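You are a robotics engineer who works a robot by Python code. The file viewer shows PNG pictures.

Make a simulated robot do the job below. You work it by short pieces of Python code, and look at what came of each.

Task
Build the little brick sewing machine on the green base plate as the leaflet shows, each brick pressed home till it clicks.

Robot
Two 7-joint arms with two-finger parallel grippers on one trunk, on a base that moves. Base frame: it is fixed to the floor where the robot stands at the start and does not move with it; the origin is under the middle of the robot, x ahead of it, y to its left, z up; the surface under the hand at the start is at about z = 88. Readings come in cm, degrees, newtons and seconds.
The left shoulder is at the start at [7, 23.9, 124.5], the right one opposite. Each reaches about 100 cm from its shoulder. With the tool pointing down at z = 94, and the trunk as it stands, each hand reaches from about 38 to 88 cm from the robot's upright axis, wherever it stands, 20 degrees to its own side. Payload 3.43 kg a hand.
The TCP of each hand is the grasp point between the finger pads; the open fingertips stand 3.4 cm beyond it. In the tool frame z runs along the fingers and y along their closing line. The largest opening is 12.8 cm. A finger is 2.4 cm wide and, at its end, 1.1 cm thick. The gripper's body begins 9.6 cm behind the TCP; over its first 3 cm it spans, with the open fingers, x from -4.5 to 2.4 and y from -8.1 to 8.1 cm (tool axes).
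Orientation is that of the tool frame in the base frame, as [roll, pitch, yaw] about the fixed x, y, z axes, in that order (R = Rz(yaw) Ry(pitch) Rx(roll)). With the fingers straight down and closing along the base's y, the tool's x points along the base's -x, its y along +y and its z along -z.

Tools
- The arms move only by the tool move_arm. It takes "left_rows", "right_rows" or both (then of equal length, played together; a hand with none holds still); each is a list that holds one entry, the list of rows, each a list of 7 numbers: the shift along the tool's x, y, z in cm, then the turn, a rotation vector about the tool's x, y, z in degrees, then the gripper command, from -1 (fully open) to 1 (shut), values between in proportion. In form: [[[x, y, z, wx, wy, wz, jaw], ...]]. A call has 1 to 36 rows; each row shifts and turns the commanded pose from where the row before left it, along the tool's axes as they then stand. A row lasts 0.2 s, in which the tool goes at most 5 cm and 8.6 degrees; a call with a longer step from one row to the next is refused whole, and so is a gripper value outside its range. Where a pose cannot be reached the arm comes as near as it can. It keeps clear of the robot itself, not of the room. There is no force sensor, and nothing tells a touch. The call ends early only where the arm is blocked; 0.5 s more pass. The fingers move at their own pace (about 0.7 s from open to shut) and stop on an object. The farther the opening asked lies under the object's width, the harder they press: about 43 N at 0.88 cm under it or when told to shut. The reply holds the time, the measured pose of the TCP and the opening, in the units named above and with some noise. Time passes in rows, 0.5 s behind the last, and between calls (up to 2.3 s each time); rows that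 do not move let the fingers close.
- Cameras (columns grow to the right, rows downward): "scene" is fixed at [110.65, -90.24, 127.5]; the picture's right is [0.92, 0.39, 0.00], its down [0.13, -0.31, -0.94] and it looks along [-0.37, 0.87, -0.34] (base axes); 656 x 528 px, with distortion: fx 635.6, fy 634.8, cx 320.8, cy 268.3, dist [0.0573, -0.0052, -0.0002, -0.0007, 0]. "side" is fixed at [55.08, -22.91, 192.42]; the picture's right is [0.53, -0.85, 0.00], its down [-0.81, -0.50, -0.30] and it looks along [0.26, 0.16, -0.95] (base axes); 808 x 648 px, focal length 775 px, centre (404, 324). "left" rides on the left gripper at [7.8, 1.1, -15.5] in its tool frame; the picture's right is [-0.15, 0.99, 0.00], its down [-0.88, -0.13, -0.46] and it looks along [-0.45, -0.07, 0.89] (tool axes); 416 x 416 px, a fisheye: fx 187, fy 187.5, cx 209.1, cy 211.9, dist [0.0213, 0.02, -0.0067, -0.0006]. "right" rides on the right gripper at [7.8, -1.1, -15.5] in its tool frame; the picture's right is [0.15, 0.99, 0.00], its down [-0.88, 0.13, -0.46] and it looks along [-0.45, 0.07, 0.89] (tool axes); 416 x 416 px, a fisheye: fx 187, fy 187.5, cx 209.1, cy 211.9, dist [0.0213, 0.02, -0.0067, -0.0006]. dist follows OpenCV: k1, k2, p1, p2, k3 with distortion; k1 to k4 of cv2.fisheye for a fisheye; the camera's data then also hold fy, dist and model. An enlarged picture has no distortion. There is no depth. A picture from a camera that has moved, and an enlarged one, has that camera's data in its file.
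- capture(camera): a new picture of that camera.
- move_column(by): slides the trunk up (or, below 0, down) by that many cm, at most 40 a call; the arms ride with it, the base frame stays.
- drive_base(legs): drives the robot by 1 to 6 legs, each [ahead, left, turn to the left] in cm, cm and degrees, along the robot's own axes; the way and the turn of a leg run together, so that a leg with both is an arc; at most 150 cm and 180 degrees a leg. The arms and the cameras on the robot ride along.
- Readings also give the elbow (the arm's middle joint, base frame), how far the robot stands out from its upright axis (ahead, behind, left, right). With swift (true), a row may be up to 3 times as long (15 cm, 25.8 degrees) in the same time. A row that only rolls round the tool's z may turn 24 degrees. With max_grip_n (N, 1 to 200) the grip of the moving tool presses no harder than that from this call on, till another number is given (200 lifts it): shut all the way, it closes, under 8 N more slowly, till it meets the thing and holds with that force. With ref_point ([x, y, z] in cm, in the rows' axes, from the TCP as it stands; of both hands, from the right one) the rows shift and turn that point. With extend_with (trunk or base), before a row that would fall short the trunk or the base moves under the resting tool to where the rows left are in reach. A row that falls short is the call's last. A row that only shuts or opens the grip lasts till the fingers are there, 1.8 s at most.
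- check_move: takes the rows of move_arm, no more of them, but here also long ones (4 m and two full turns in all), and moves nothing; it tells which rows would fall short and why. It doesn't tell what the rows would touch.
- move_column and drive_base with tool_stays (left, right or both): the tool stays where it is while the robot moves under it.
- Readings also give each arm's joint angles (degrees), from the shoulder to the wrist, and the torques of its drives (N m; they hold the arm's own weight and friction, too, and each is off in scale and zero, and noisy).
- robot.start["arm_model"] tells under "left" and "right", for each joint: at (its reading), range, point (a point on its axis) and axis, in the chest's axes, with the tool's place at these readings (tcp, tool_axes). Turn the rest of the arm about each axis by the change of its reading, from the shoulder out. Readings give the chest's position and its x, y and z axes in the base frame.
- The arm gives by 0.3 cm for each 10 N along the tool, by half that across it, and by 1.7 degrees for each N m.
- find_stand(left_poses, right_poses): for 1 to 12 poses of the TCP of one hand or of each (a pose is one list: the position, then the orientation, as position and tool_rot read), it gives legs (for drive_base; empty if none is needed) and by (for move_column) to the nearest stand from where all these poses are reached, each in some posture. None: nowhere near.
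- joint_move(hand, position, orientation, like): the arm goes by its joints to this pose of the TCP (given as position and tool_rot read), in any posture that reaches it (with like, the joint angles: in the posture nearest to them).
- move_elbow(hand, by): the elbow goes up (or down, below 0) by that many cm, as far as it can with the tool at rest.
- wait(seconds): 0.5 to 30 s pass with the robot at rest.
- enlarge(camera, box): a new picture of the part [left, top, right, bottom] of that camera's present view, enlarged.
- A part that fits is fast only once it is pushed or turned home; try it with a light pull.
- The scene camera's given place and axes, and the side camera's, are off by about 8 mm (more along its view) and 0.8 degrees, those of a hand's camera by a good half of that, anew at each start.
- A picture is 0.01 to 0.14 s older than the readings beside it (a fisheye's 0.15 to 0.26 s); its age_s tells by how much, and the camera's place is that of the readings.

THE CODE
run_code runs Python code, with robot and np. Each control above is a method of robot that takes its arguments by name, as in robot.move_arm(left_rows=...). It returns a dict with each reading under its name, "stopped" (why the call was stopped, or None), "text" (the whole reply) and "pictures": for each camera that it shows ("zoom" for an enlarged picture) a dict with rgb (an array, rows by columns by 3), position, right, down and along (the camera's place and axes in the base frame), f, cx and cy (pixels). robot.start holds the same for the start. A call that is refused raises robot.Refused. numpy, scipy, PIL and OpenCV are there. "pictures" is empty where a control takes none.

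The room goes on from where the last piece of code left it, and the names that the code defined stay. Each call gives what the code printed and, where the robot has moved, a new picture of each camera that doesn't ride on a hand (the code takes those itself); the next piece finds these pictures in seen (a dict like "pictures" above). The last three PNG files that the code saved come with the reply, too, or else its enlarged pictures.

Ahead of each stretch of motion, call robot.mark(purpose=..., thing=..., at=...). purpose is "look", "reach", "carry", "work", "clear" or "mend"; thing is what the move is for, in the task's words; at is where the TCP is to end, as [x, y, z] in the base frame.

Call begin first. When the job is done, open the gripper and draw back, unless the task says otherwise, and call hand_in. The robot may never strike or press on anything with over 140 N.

Request:
begin()

```text
The code runs in /workdir/runs/start0.
time: 0.0
left_position: [51.06, 11.39, 117.49]
left_tool_rot: [-179.9, -0.1, -180.0]
left_finger_gap: 12.79
left_joint angles: [94.9, 29.6, -68.3, 113.1, -76.1, 110.2, -93.3]
left_joint torques: [27.93, -0.69, 9.44, -1.33, 0.2, 0.01, -0.02]
left_elbow: [45.49, 42.51, 128.91]
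right_position: [46.79, -23.29, 120.5]
right_tool_rot: [180.0, 0.0, 179.9]
right_finger_gap: 12.78
right_joint angles: [95.1, 45.5, -61.2, 121.4, -68.7, 115.1, -98.4]
right_joint torques: [19.79, -2.63, 7.1, -2.91, -0.16, 0.08, 0.24]
right_elbow: [38.89, -52.59, 128.81]
trunk travel left (down, up): [-72.5, 21.5]
robot x, y, heading: [-0.43, -0.21, -0.1]
stands out: [56.3, 29.9, 50.2, 60.7]
chest position: [0.51, 0.08, 124.47]
chest axes: [[1.0, 0.0, -0.0041], [0.0, 1.0, 0.0005], [0.0041, -0.0005, 1.0]]
at 0 s; pictures: scene, side
```

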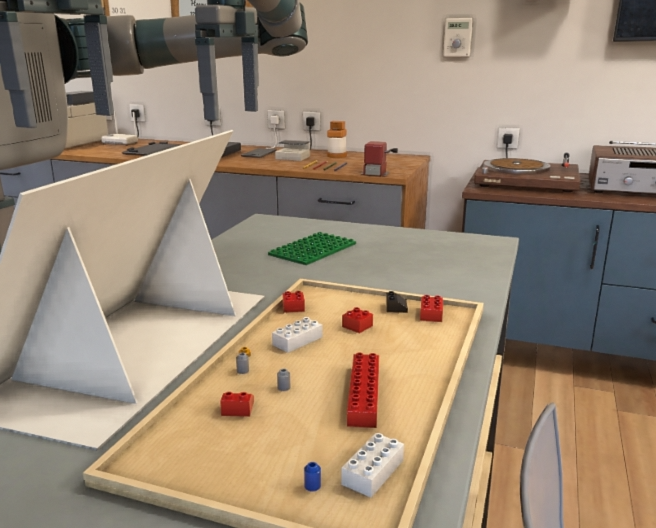

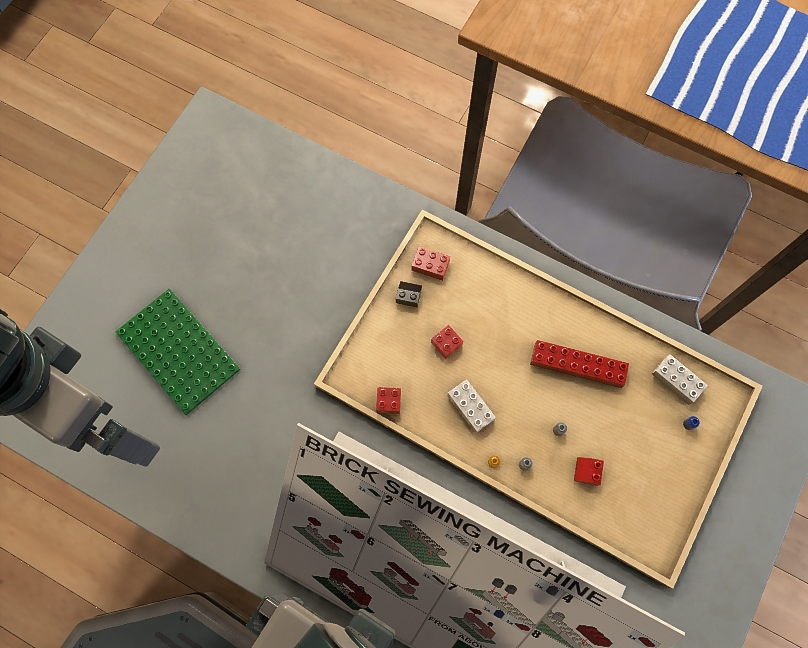

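```python
from PIL import Image
import cv2, json
print({k:(v if k not in('pictures','text') else '...') for k,v in robot.start.items()})
def save(p,name):
    Image.fromarray(p['rgb']).save(name)
r=robot.capture(camera='left'); pl=r['pictures']['left']; print({k:v for k,v in pl.items() if k!='rgb'})
r=robot.capture(camera='right'); pr=r['pictures']['right']; print({k:v for k,v in pr.items() if k!='rgb'})
Image.fromarray(np.hstack([pl['rgb'],pr['rgb']])).resize((1664,832),Image.LANCZOS).save('a.png')
r=robot.enlarge(camera='side',box=[260,410,700,648]); z=r['pictures']['zoom']; save(z,'b.png'); print({k:v for k,v in z.items() if k!='rgb'}, z['rgb'].shape)
```

```text
{'stopped': None, 'text': '...', 'time': 0.0, 'left_position': [51.06, 11.39, 117.49], 'left_tool_rot': [-179.9, -0.1, -180.0], 'left_finger_gap': 12.79, 'left_joint angles': [94.9, 29.6, -68.3, 113.1, -76.1, 110.2, -93.3], 'left_joint torques': [27.93, -0.69, 9.44, -1.33, 0.2, 0.01, -0.02], 'left_elbow': [45.49, 42.51, 128.91], 'right_position': [46.79, -23.29, 120.5], 'right_tool_rot': [180.0, 0.0, 179.9], 'right_finger_gap': 12.78, 'right_joint angles': [95.1, 45.5, -61.2, 121.4, -68.7, 115.1, -98.4], 'right_joint torques': [19.79, -2.63, 7.1, -2.91, -0.16, 0.08, 0.24], 'right_elbow': [38.89, -52.59, 128.81], 'trunk travel left (down, up)': [-72.5, 21.5], 'robot x, y, heading': [-0.43, -0.21, -0.1], 'stands out': [56.3, 29.9, 50.2, 60.7], 'chest position': [0.51, 0.08, 124.47], 'chest axes': [[1.0, 0.0, -0.0041], [0.0, 1.0, 0.0005], [0.0041, -0.0005, 1.0]], 'pictures': '...', 'arm_model': {'left': {'at': [94.89, 29.62, -68.3, 113.05, -76.12, 110.24, -93.27], 'range': [[-66.0, 170.0], [-23.0, 147.0], [-147.0, 147.0], [2.0, 144.0], [-164.0, 164.0], [-115.0, 115.0], [-172.0, 172.0]], 'point': [[6.49, 16.39,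 0.05], [6.49, 24.01, 0.05], [17.62, 30.36, 1.05], [44.97, 42.55, 4.71], [48.66, 32.91, 9.2], [49.84, 11.47, 17.13], [49.88, 11.47, 11.63]], 'axis': [[0.0, -1.0, 0.0005], [-0.0894, 0.0005, 0.996], [-0.8658, -0.4943, -0.0775], [0.2651, -0.3219, -0.9089], [-0.0514, 0.9366, -0.3467], [0.9983, 0.0574, 0.007], [-0.007, 0.0004, 1.0]], 'slides': [False, False, False, False, False, False, False], 'tcp': [50.0, 11.46, -6.47], 'tool_axes': [[-1.0, -0.0003, -0.007], [-0.0003, 1.0, -0.0004], [0.007, -0.0004, -1.0]]}, 'right': {'at': [95.08, 45.47, -61.23, 121.35, -68.73, 115.1, -98.43], 'range': [[-66.0, 170.0], [-23.0, 147.0], [-147.0, 147.0], [2.0, 144.0], [-164.0, 164.0], [-115.0, 115.0], [-172.0, 172.0]], 'point': [[6.49, -16.27, 0.07], [6.49, -23.88, 0.08], [15.46, -33.04, 0.91], [38.29, -52.42, 4.63], [42.61, -43.71, 10.29], [45.59, -23.2, 20.0], [45.63, -23.2, 14.5]], 'axis': [[0.0, -1.0, 0.0005], [0.0926, -0.0005, -0.9957], [0.6982, -0.7129, 0.0653], [-0.4228, -0.337, 0.8412], [0.13, 0.8961, 0.4244], [-0.9891, 0.1469, -0.007], [0.007, -0.0008, -1.0]], 'slides': [False, False, False, False, False, False, False], 'tcp': [45.75, -23.21, -3.59], 'tool_axes': [[-1.0, 0.0003, -0.007], [0.0003, 1.0, -0.0008], [0.007, -0.0008, -1.0]]}}}
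{'position': array([ 43.3 ,  12.4 , 133.07]), 'right': array([ 0.1458,  0.9894, -0.001 ]), 'down': array([ 0.8814, -0.1294,  0.4544]), 'along': array([ 0.4494, -0.0672, -0.8908]), 'f': 187.0, 'cx': 209.1, 'cy': 211.9, 'fy': 187.5, 'dist': array([ 0.0213,  0.02  , -0.0067, -0.0006]), 'model': 'fisheye', 'age_s': 0.204}
{'position': array([ 39.04, -24.52, 136.08]), 'right': array([-1.458e-01,  9.894e-01, -1.000e-04]), 'down': array([0.8808, 0.1298, 0.4553]), 'along': array([ 0.4504,  0.0662, -0.8904]), 'f': 187.0, 'cx': 209.1, 'cy': 211.9, 'fy': 187.5, 'dist': array([ 0.0213,  0.02  , -0.0067, -0.0006]), 'model': 'fisheye', 'age_s': 0.185}
{'position': array([ 55.08, -22.91, 192.42]), 'right': array([ 0.529 , -0.8486,  0.    ]), 'down': array([-0.8084, -0.504 , -0.3041]), 'along': array([ 0.2581,  0.1609, -0.9526]), 'f': 1423.2, 'cx': 264.4, 'cy': 53.0, 'age_s': 0.066} (648, 808, 3)
at 0 s; pictures: a.png, b.png
```

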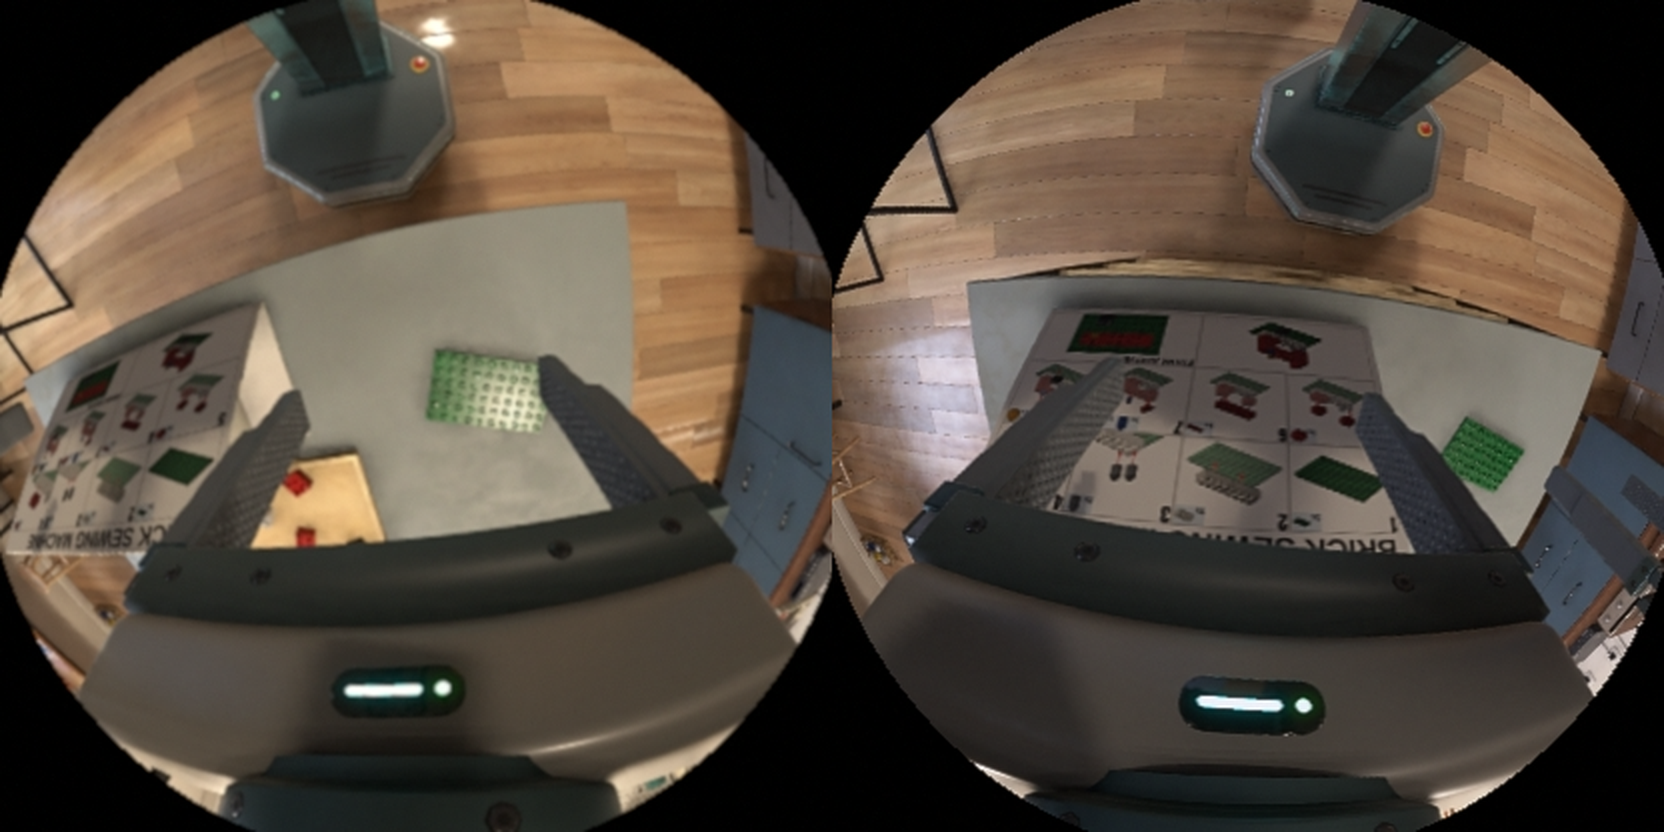

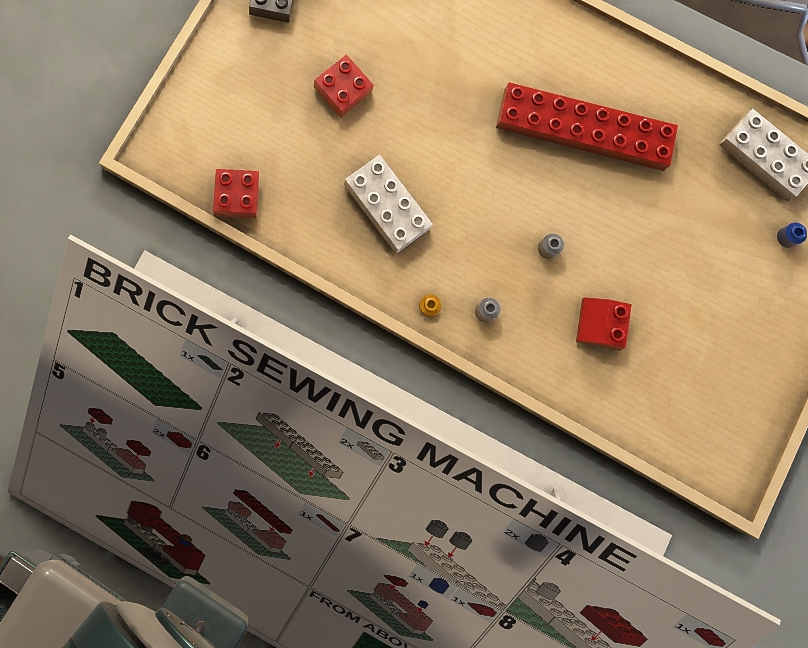

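```python
def cam(p): return {k:(np.array(v) if k in('position','right','down','along','dist') else v) for k,v in p.items() if k!='rgb'}
def ray(c,u,v):
    f=c['f']; fy=c.get('fy',f)
    x=(u-c['cx'])/f; y=(v-c['cy'])/fy
    d=c.get('dist',None)
    if d is not None and len(d):
        if c.get('model')=='fisheye':
            td=np.hypot(x,y); t=td
            for _ in range(20):
                t=td/(1+d[0]*t**2+d[1]*t**4+d[2]*t**6+d[3]*t**8)
            s=np.sin(t)/max(td,1e-9)
            w=np.array(c['right'])*x*s+np.array(c['down'])*y*s+np.array(c['along'])*np.cos(t)
            return w/np.linalg.norm(w)
        else:
            pt=cv2.undistortPoints(np.array([[[x,y]]],float),np.eye(3),np.array(d))[0,0]; x,y=pt
    w=np.array(c['right'])*x+np.array(c['down'])*y+np.array(c['along'])
    return w/np.linalg.norm(w)
def proj(c,P):
    P=np.asarray(P,float); D=P-np.array(c['position'])
    X=D@np.array(c['right']); Y=D@np.array(c['down']); Z=D@np.array(c['along'])
    f=c['f']; fy=c.get('fy',f); d=c.get('dist',None)
    if d is not None and len(d) and c.get('model')=='fisheye':
        r=np.hypot(X,Y); t=np.arctan2(r,Z); td=t*(1+d[0]*t**2+d[1]*t**4+d[2]*t**6+d[3]*t**8)
        x=X/np.maximum(r,1e-9)*td; y=Y/np.maximum(r,1e-9)*td
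    else:
        x=X/Z; y=Y/Z
        if d is not None and len(d):
            r2=x*x+y*y; k=1+d[0]*r2+d[1]*r2**2+d[4]*r2**3
            x,y=x*k+2*d[2]*x*y+d[3]*(r2+2*x*x), y*k+d[2]*(r2+2*y*y)+2*d[3]*x*y
    return np.stack([x*f+c['cx'],y*fy+c['cy']],-1)
def onz(c,u,v,z):
    w=ray(c,u,v); o=np.array(c['position']); return o+w*(z-o[2])/w[2]
def tri(obs):
    A=np.zeros((3,3)); b=np.zeros(3)
    for c,u,v in obs:
        w=ray(c,u,v); M=np.eye(3)-np.outer(w,w); A+=M; b+=M@np.array(c['position'])
    P=np.linalg.solve(A,b)
    return P,[np.round(proj(c,P)-[u,v],1) for c,u,v in obs]
S0=robot.start['pictures']; SC=cam(S0['scene']); SD=cam(S0['side'])
print(SC,SD)
np.set_printoptions(precision=2,suppress=True)
print(tri([(SD,298,424),(SC,233,130)]))
print(tri([(SD,685,632),(SC,20,193)]))
print(onz(SD,265,562,88.5))
for u,v in [(168,289),(240,369),(186,415),(116,333)]: print(onz(SD,u,v,88.5))
print(tri([(SD,423,211),(SC,483,303)]), tri([(SD,316,384),(SC,301,279)]),tri([(SD,672,586),(SC,84,472)]))
def zoom(camera,box):
    r=robot.enlarge(camera=camera,box=[int(round(b)) for b in box]); return r['pictures']['zoom']
z1=zoom('side',[275,430,410,540]); z2=zoom('side',[370,480,505,590]); z3=zoom('side',[455,540,590,648])
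save(z1,'a.png'); save(z2,'b.png'); save(z3,'c.png')
```

```text
{'position': array([110.65, -90.24, 127.5 ]), 'right': array([0.9207, 0.3903, 0.    ]), 'down': array([ 0.1327, -0.3131, -0.9404]), 'along': array([-0.367 ,  0.8658, -0.3401]), 'f': 635.6, 'cx': 320.8, 'cy': 268.3, 'fy': 634.8, 'dist': array([ 0.0573, -0.0052, -0.0002, -0.0007,  0.    ]), 'model': 'radial', 'age_s': 0.072} {'position': array([ 55.08, -22.91, 192.42]), 'right': array([ 0.529 , -0.8486,  0.    ]), 'down': array([-0.8084, -0.504 , -0.3041]), 'along': array([ 0.2581,  0.1609, -0.9526]), 'f': 775.0, 'cx': 404.0, 'cy': 324.0, 'age_s': 0.066}
(array([ 61.23,  -6.44, 114.62]), [array([-0. ,  2.8]), array([ 1.9, -0.4])])
(array([ 64.19, -48.51, 114.2 ]), [array([1.8, 4.4]), array([5.1, 0.3])])
[46.63 -7.18 88.5 ]
[69.86 26.02 88.5 ]
[65.71 10.42 88.5 ]
[56.59 12.89 88.5 ]
[60.75 28.22 88.5 ]
(array([98.75,  1.11, 89.91]), [array([-0.3,  1.5]), array([ 1.4, -0.5])]) (array([69.11, -0.1 , 89.78]), [array([-0.1,  1.8]), array([ 1.4, -0.3])]) (array([ 71.23, -52.74,  89.33]), [array([0.9, 2.7]), array([ 3.9, -0.6])])
at 0 s; pictures: a.png, b.png, c.png
```

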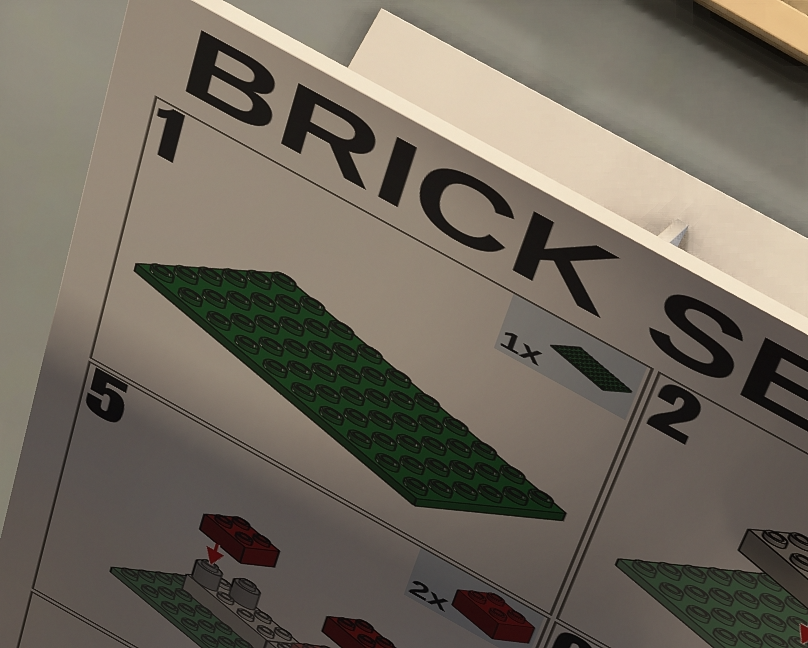

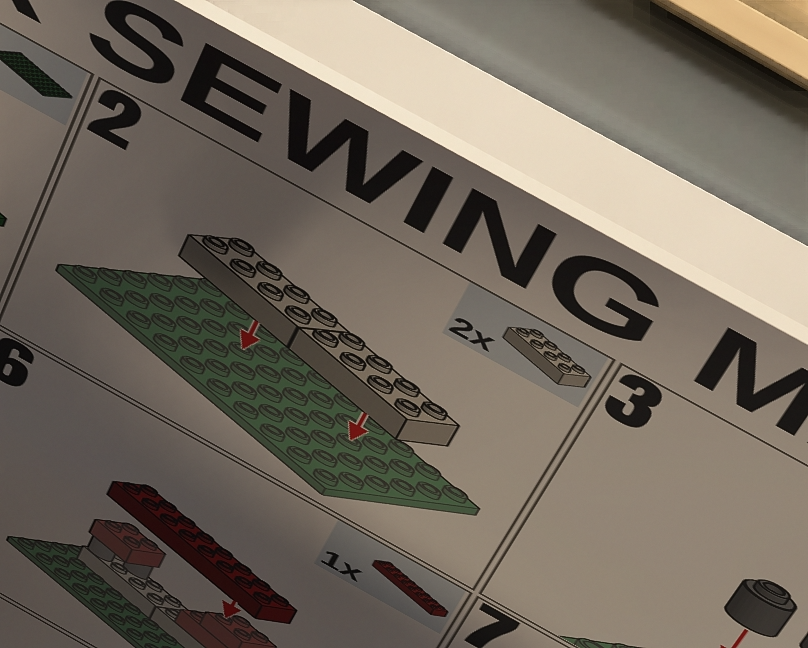

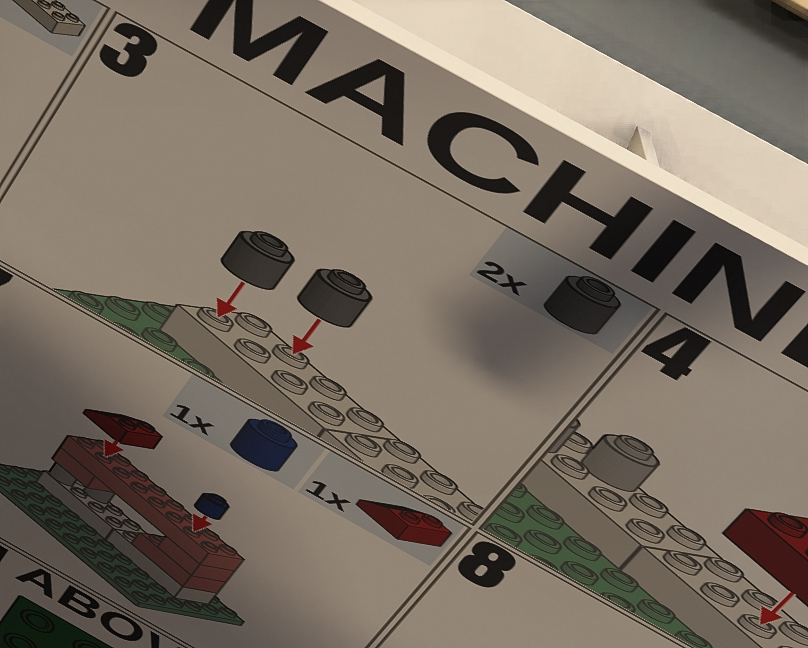

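```python
TL=np.array([61.1,-6.4,114.4]); TR=np.array([64.0,-48.4,114.4]); BL=np.array([46.4,-7.3,88.4])
def mosaic(zs,ppc=50,ur=(-1,43),vr=(-1,31),TL=TL,TR=TR,BL=BL):
    eu=(TR-TL)/np.linalg.norm(TR-TL); ev=(BL-TL); ev=ev-eu*(ev@eu); ev/=np.linalg.norm(ev)
    U,V=np.meshgrid(np.arange(ur[0],ur[1],1/ppc),np.arange(vr[0],vr[1],1/ppc))
    P=TL+U[...,None]*eu+V[...,None]*ev
    acc=np.zeros(U.shape+(3,)); W=np.zeros(U.shape)
    for z in zs:
        uv=proj(cam(z),P).astype(np.float32); h,w=z['rgb'].shape[:2]
        im=cv2.remap(z['rgb'],uv[...,0],uv[...,1],cv2.INTER_CUBIC)
        m=np.clip(np.minimum(np.minimum(uv[...,0],w-1-uv[...,0]),np.minimum(uv[...,1],h-1-uv[...,1])),0,40)
        acc+=im*m[...,None]; W+=m
    return (acc/np.maximum(W,1e-6)[...,None]).astype(np.uint8)
def bright(im,g=0.6,k=1.0): return (np.clip(k*(im/255.)**g,0,1)*255).astype(np.uint8)
zs=[]
for x in range(255,700,110):
    for y in (420,500,540):
        zs.append(zoom('side',[x,y,x+135,y+108]))
Mside=mosaic(zs); Image.fromarray(bright(Mside)).save('a.png')
zr=[]
for x in range(70,300,50):
    for y in (140,190,230):
        zr.append(zoom('right',[x,y,x+70,y+70]))
print(cam(zr[0]),zr[0]['rgb'].shape)
Mr=mosaic(zr); Image.fromarray(bright(Mr,0.55,1.2)).save('b.png')
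```

```text
Traceback (most recent call last):
  File "code3", line 18, in <module>
    zs.append(zoom('side',[x,y,x+135,y+108]))
              ~~~~^^^^^^^^^^^^^^^^^^^^^^^^^^
  File "code2", line 49, in zoom
    r=robot.enlarge(camera=camera,box=[int(round(b)) for b in box]); return r['pictures']['zoom']
Refused: 830 is not a number from 0 to 808
at 0 s; pictures: 017_zoom.png, 018_zoom.png, 019_zoom.png
```

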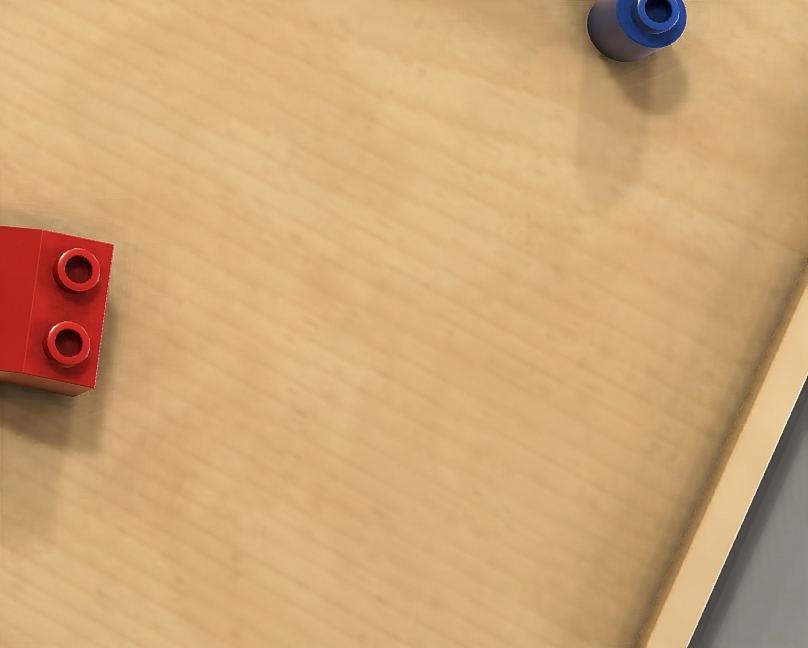

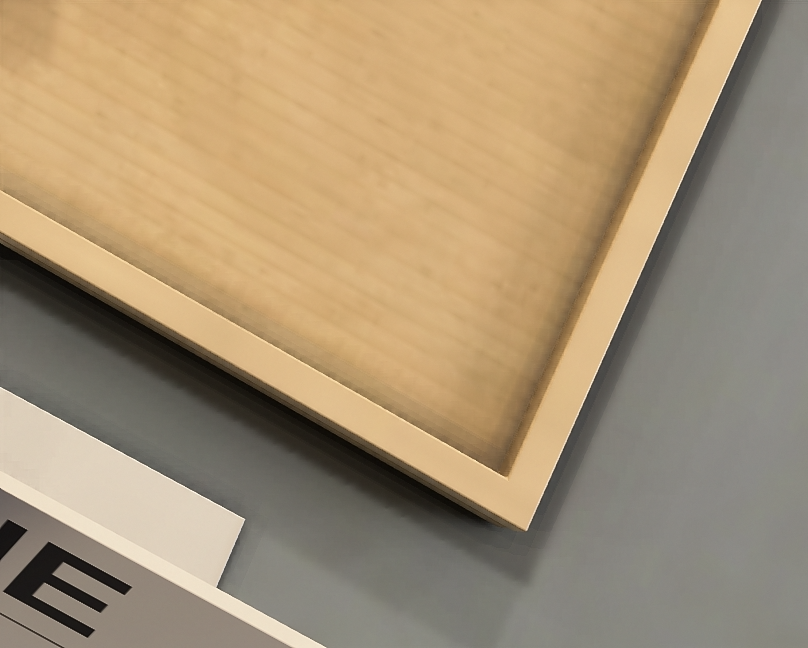

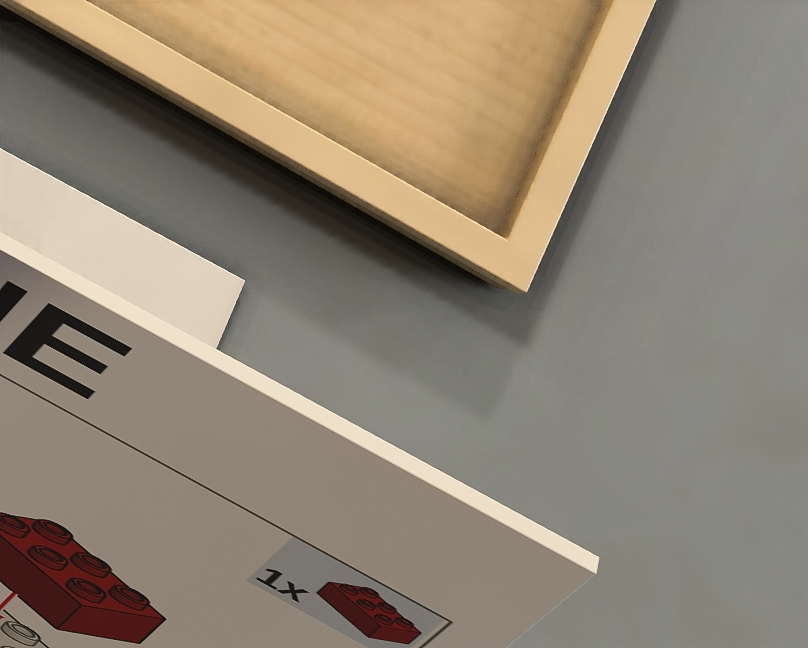

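```python
Mside=mosaic(zs); Image.fromarray(bright(Mside)).save('a.png')
zr=[]
for x in range(70,300,50):
    for y in (140,190,230):
        zr.append(zoom('right',[x,y,x+70,y+70]))
print(cam(zr[0]),zr[0]['rgb'].shape)
Mr=mosaic(zr); Image.fromarray(bright(Mr,0.55,1.2)).save('b.png')
```

```text
{'position': array([ 39.04, -24.52, 136.08]), 'right': array([-0.15,  0.99, -0.  ]), 'down': array([0.88, 0.13, 0.46]), 'along': array([ 0.45,  0.07, -0.89]), 'f': 735.5, 'cx': 699.7, 'cy': 392.2, 'age_s': 0.185} (416, 416, 3)
at 0 s; pictures: none, as the robot has not moved
```

View /workdir/runs/start0/a.png

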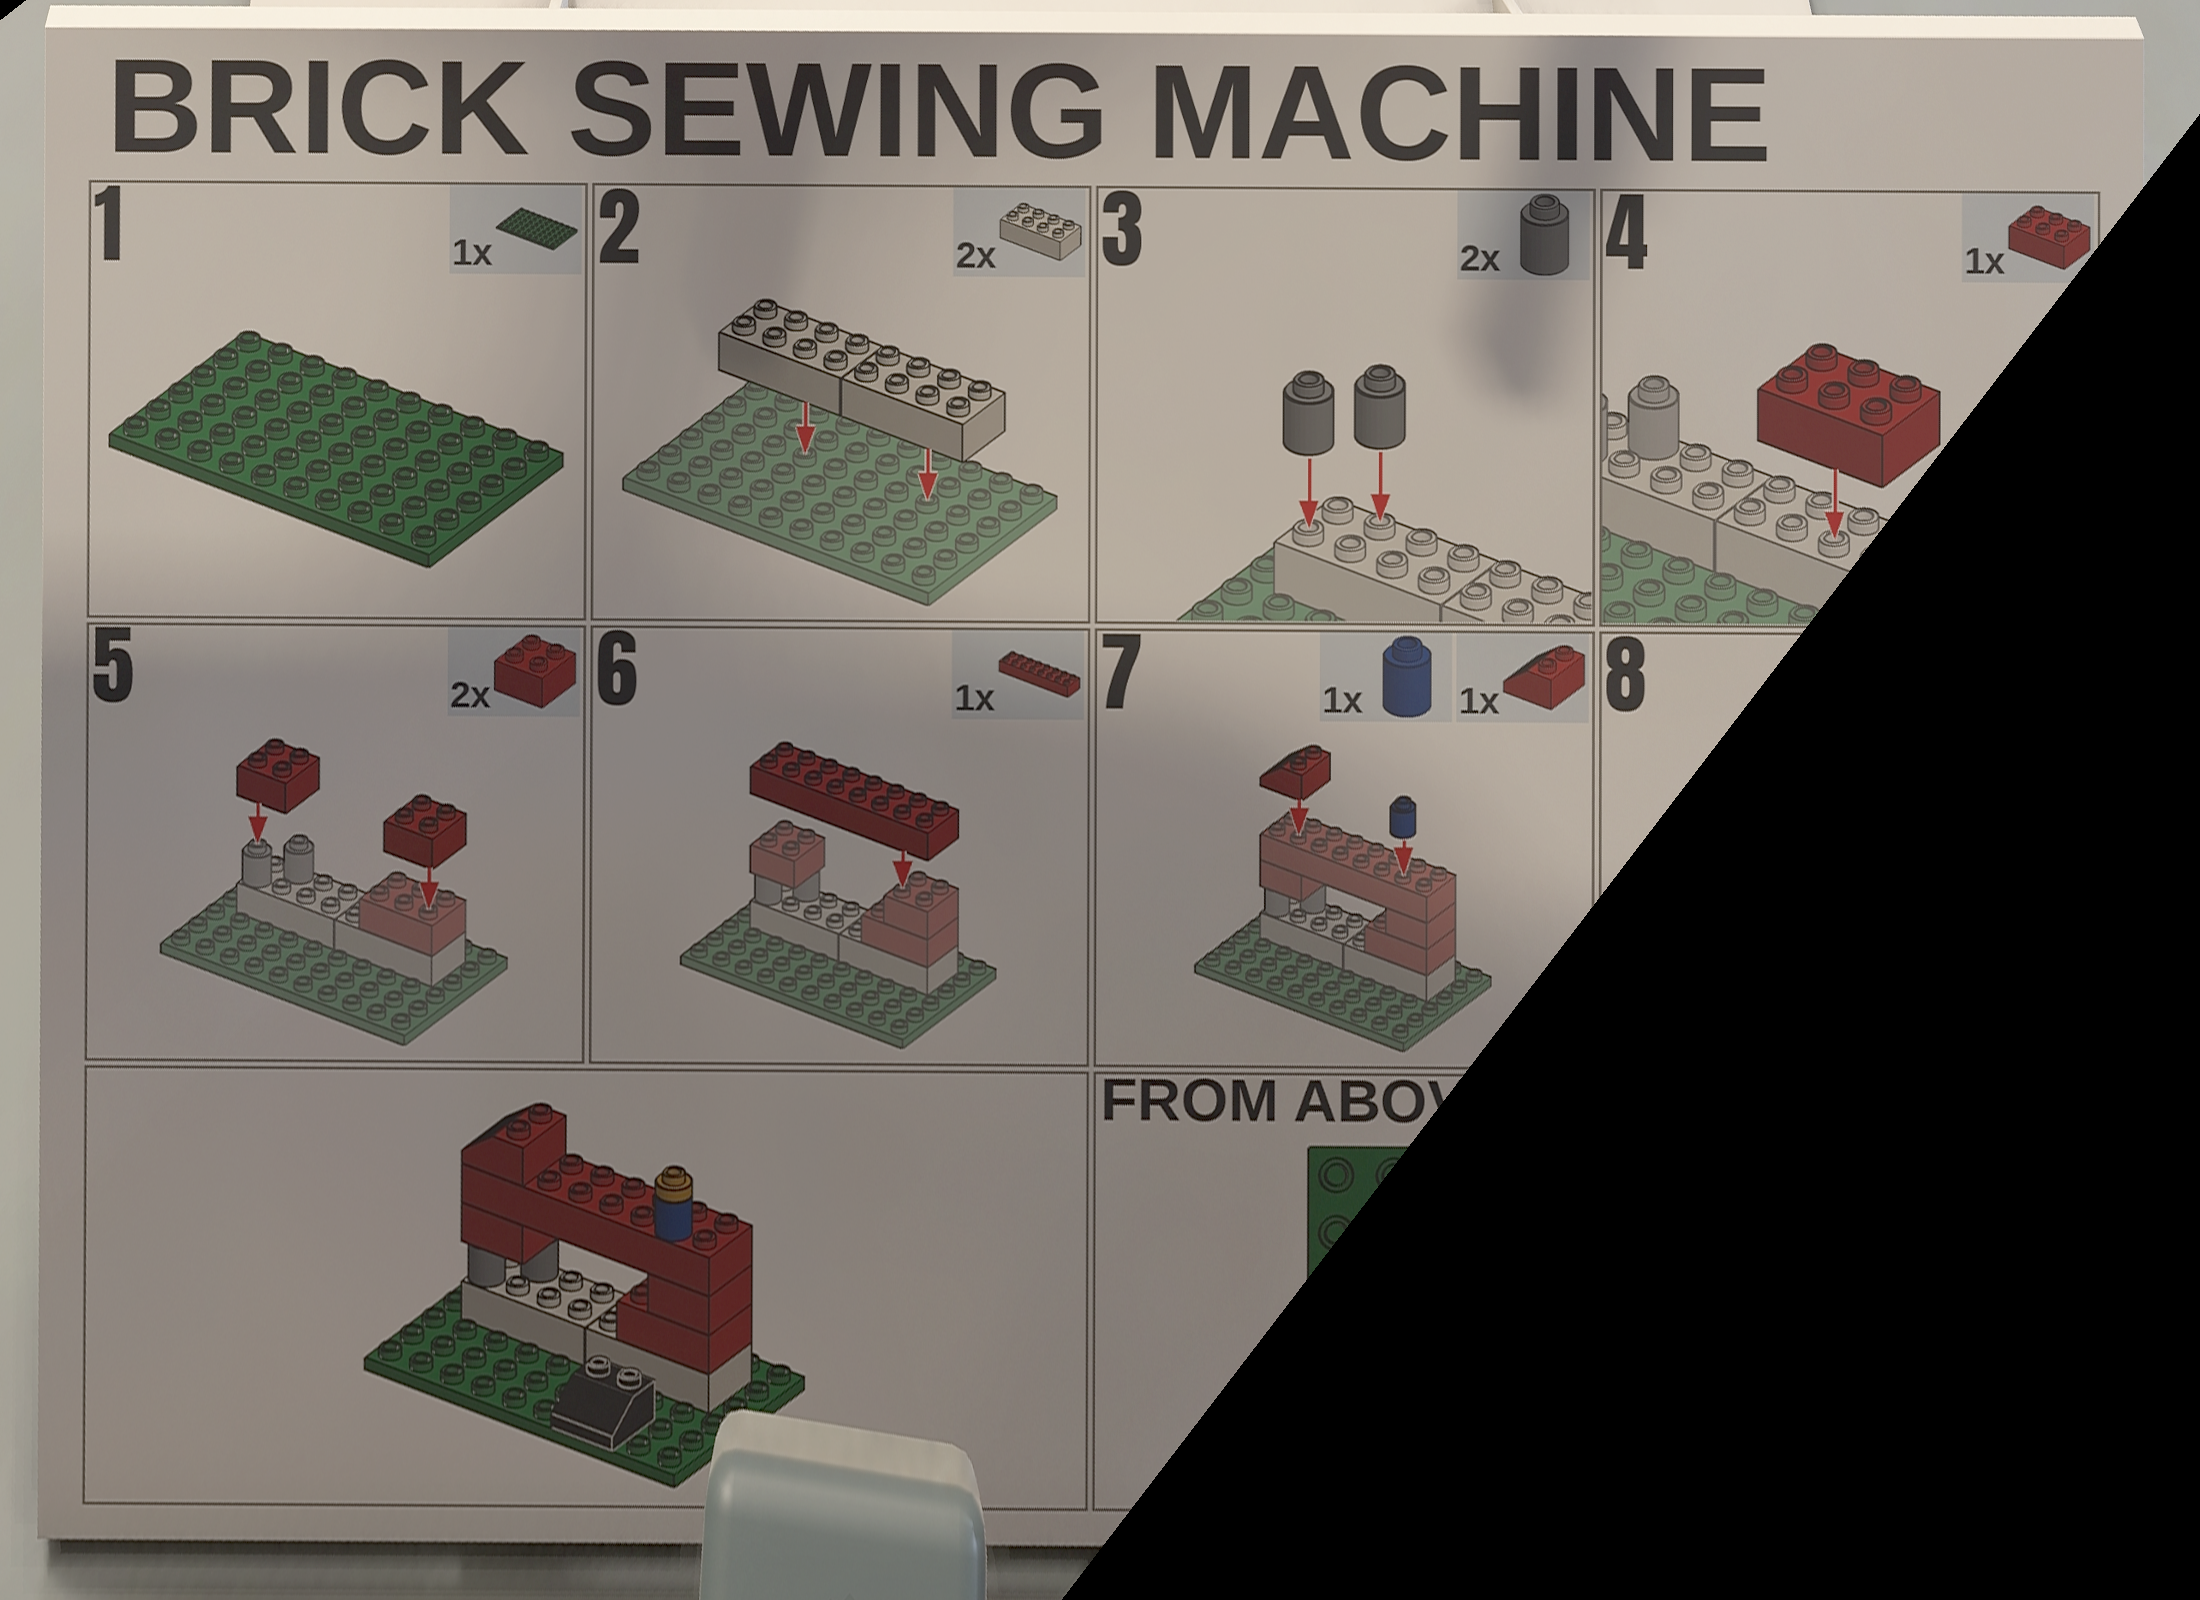

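View /workdir/runs/start0/b.png

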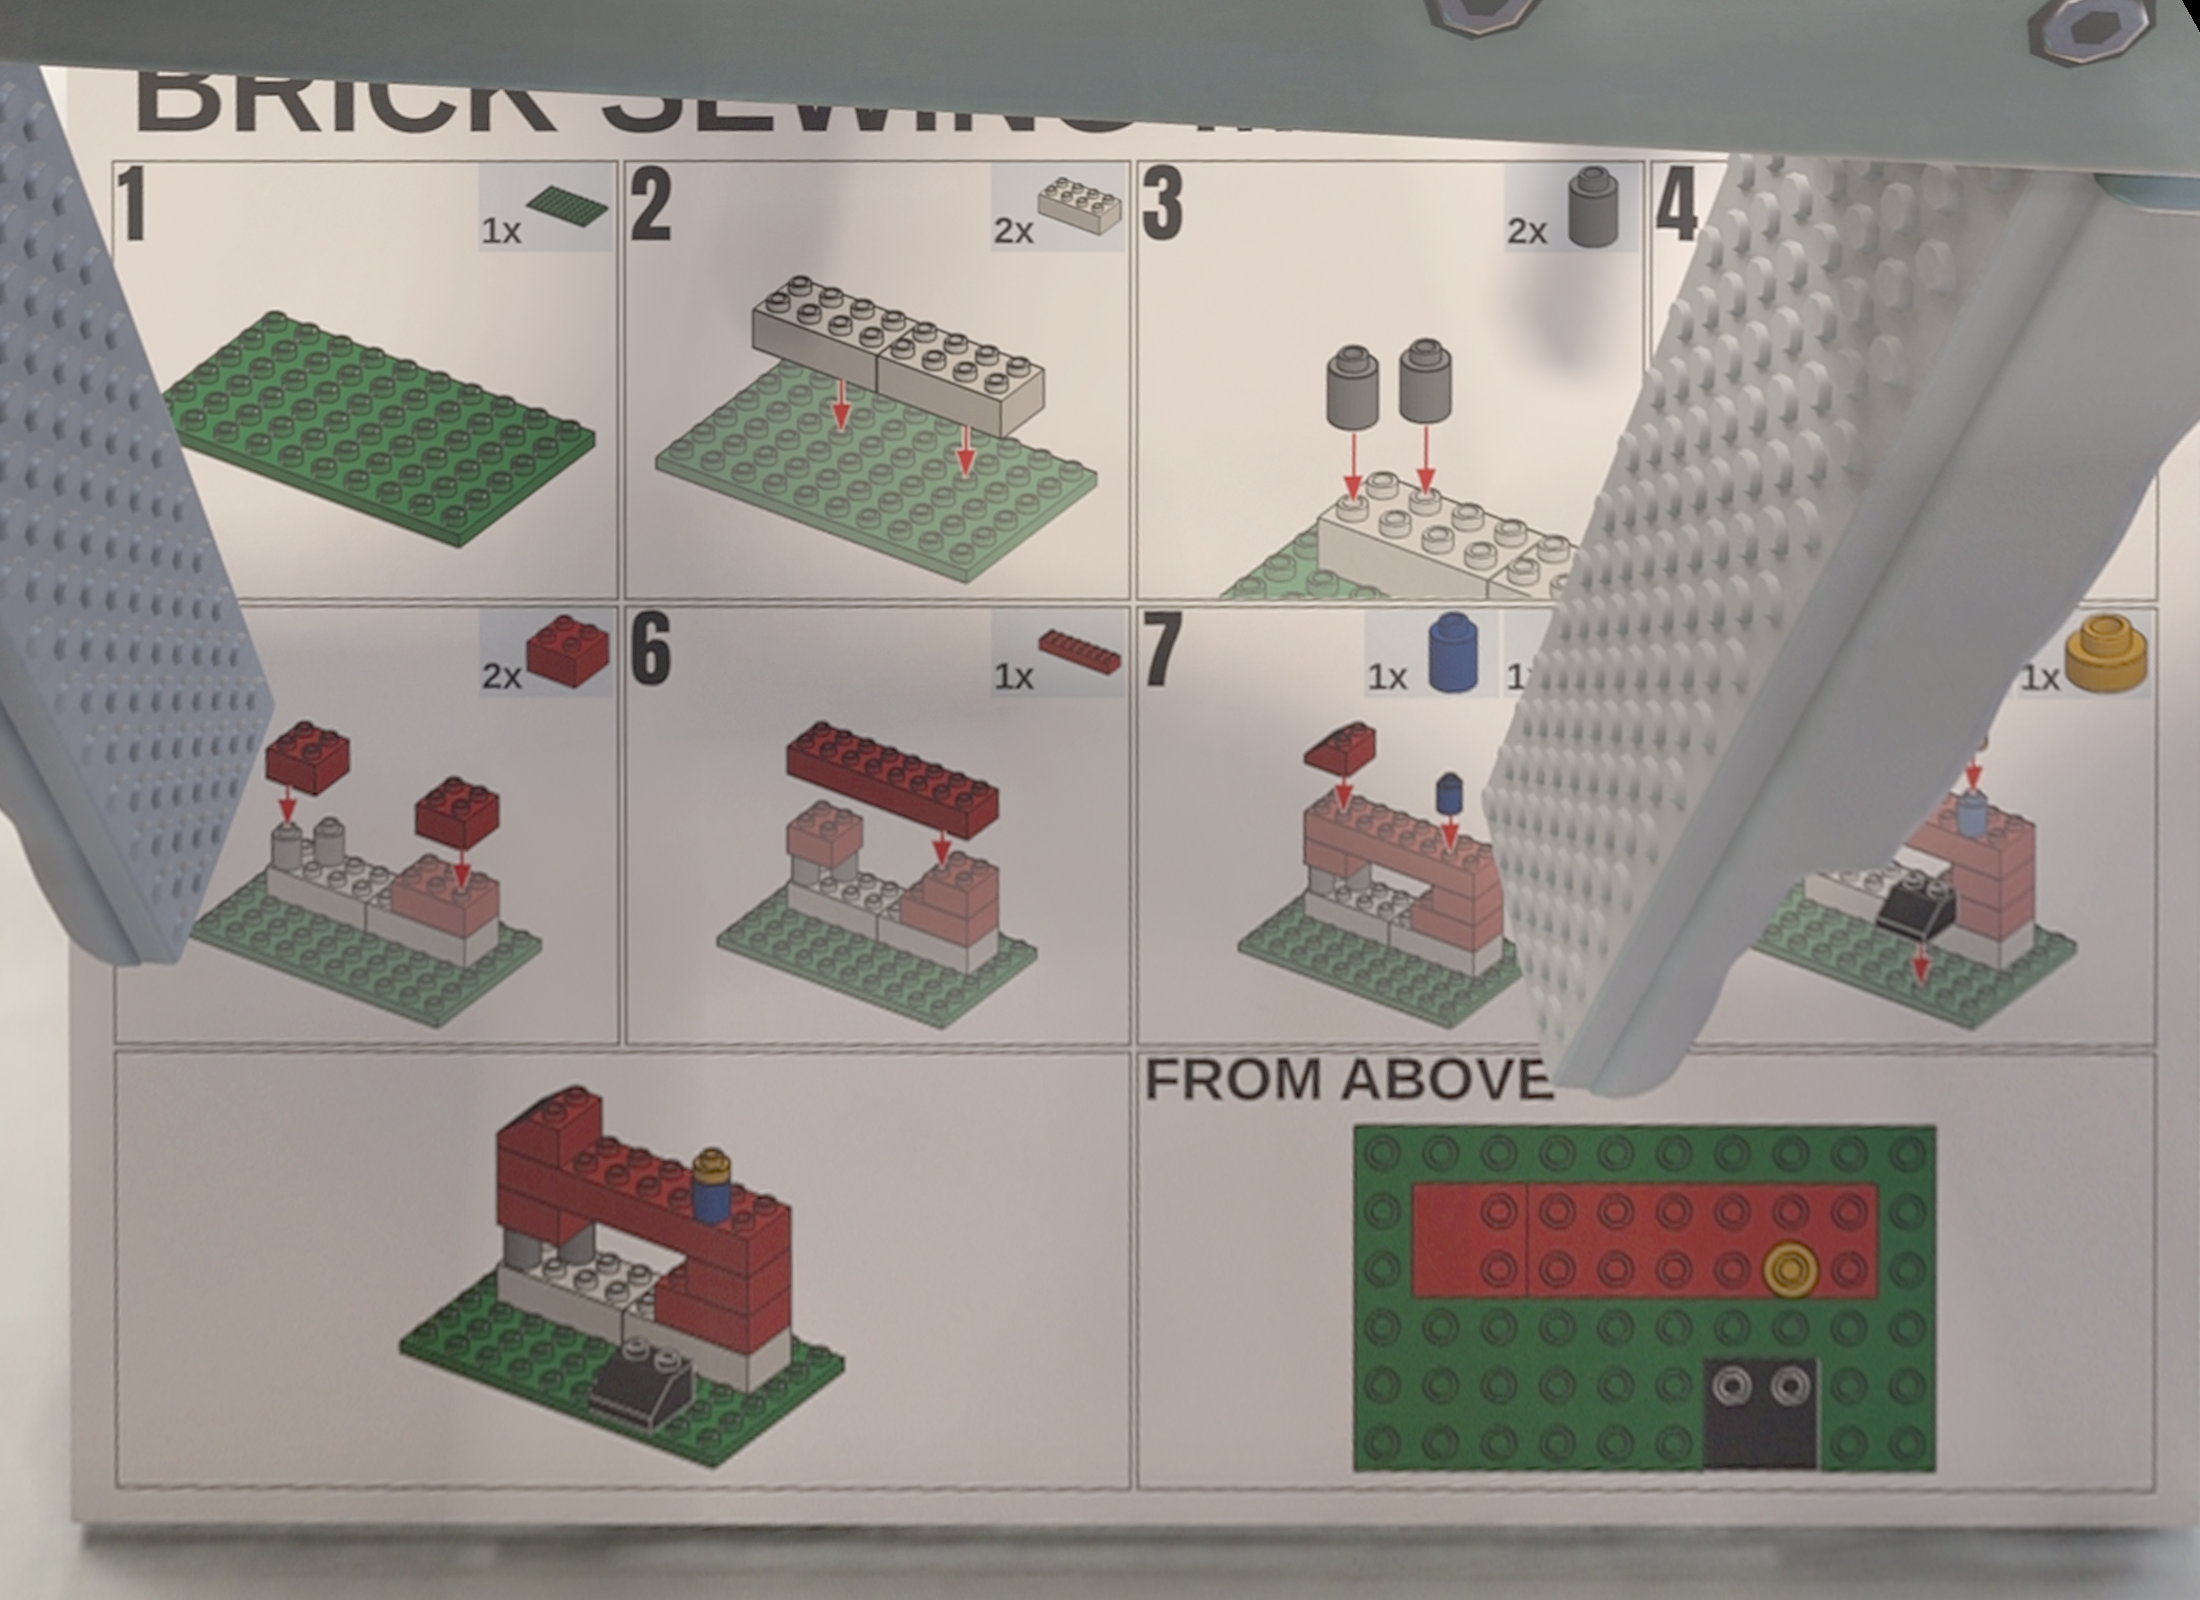

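```python
Image.fromarray(bright(Mside)).save('leaf_side.png'); Image.fromarray(bright(Mr,0.55,1.2)).save('leaf_right.png')
zp=zoom('side',[95,285,260,418]); zq=zoom('scene',[258,205,368,293]); zt=zoom('scene',[200,275,470,500])
save(zp,'a.png'); save(zq,'b.png'); save(zt,'c.png')
print(cam(zp),cam(zq),cam(zt))
for u,v in [(203,87),(0,443),(808,380)]: print(onz(SD,u,v,88))
cl=cam(pl); cr=cam(pr)
for u,v in [(313,101),(130,131),(15,187)]: print(onz(cl,u,v,88))
for u,v in [(68,141),(384,176)]: print(onz(cr,u,v,88))
```

```text
{'position': array([ 55.08, -22.91, 192.42]), 'right': array([ 0.53, -0.85,  0.  ]), 'down': array([-0.81, -0.5 , -0.3 ]), 'along': array([ 0.26,  0.16, -0.95]), 'f': 3775.9, 'cx': 1507.5, 'cy': 190.0, 'age_s': 0.066} {'position': array([110.65, -90.24, 127.5 ]), 'right': array([0.92, 0.39, 0.  ]), 'down': array([ 0.13, -0.31, -0.94]), 'along': array([-0.37,  0.87, -0.34]), 'f': 3792.3, 'cx': 374.4, 'cy': 378.8, 'age_s': 0.072} {'position': array([110.65, -90.24, 127.5 ]), 'right': array([0.92, 0.39, 0.  ]), 'down': array([ 0.13, -0.31, -0.94]), 'along': array([-0.37,  0.87, -0.34]), 'f': 1498.8, 'cx': 294.5, 'cy': -15.9, 'age_s': 0.072}
[99.8  42.09 88.  ]
[40.26 32.04 88.  ]
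[106.02 -56.97  88.  ]
[39.47 38.82 88.  ]
[41.3  -6.92 88.  ]
[ 45.14 -61.44  88.  ]
[ 46.12 -65.9   88.  ]
[40.16 38.45 88.  ]
at 0 s; pictures: a.png, b.png, c.png
```

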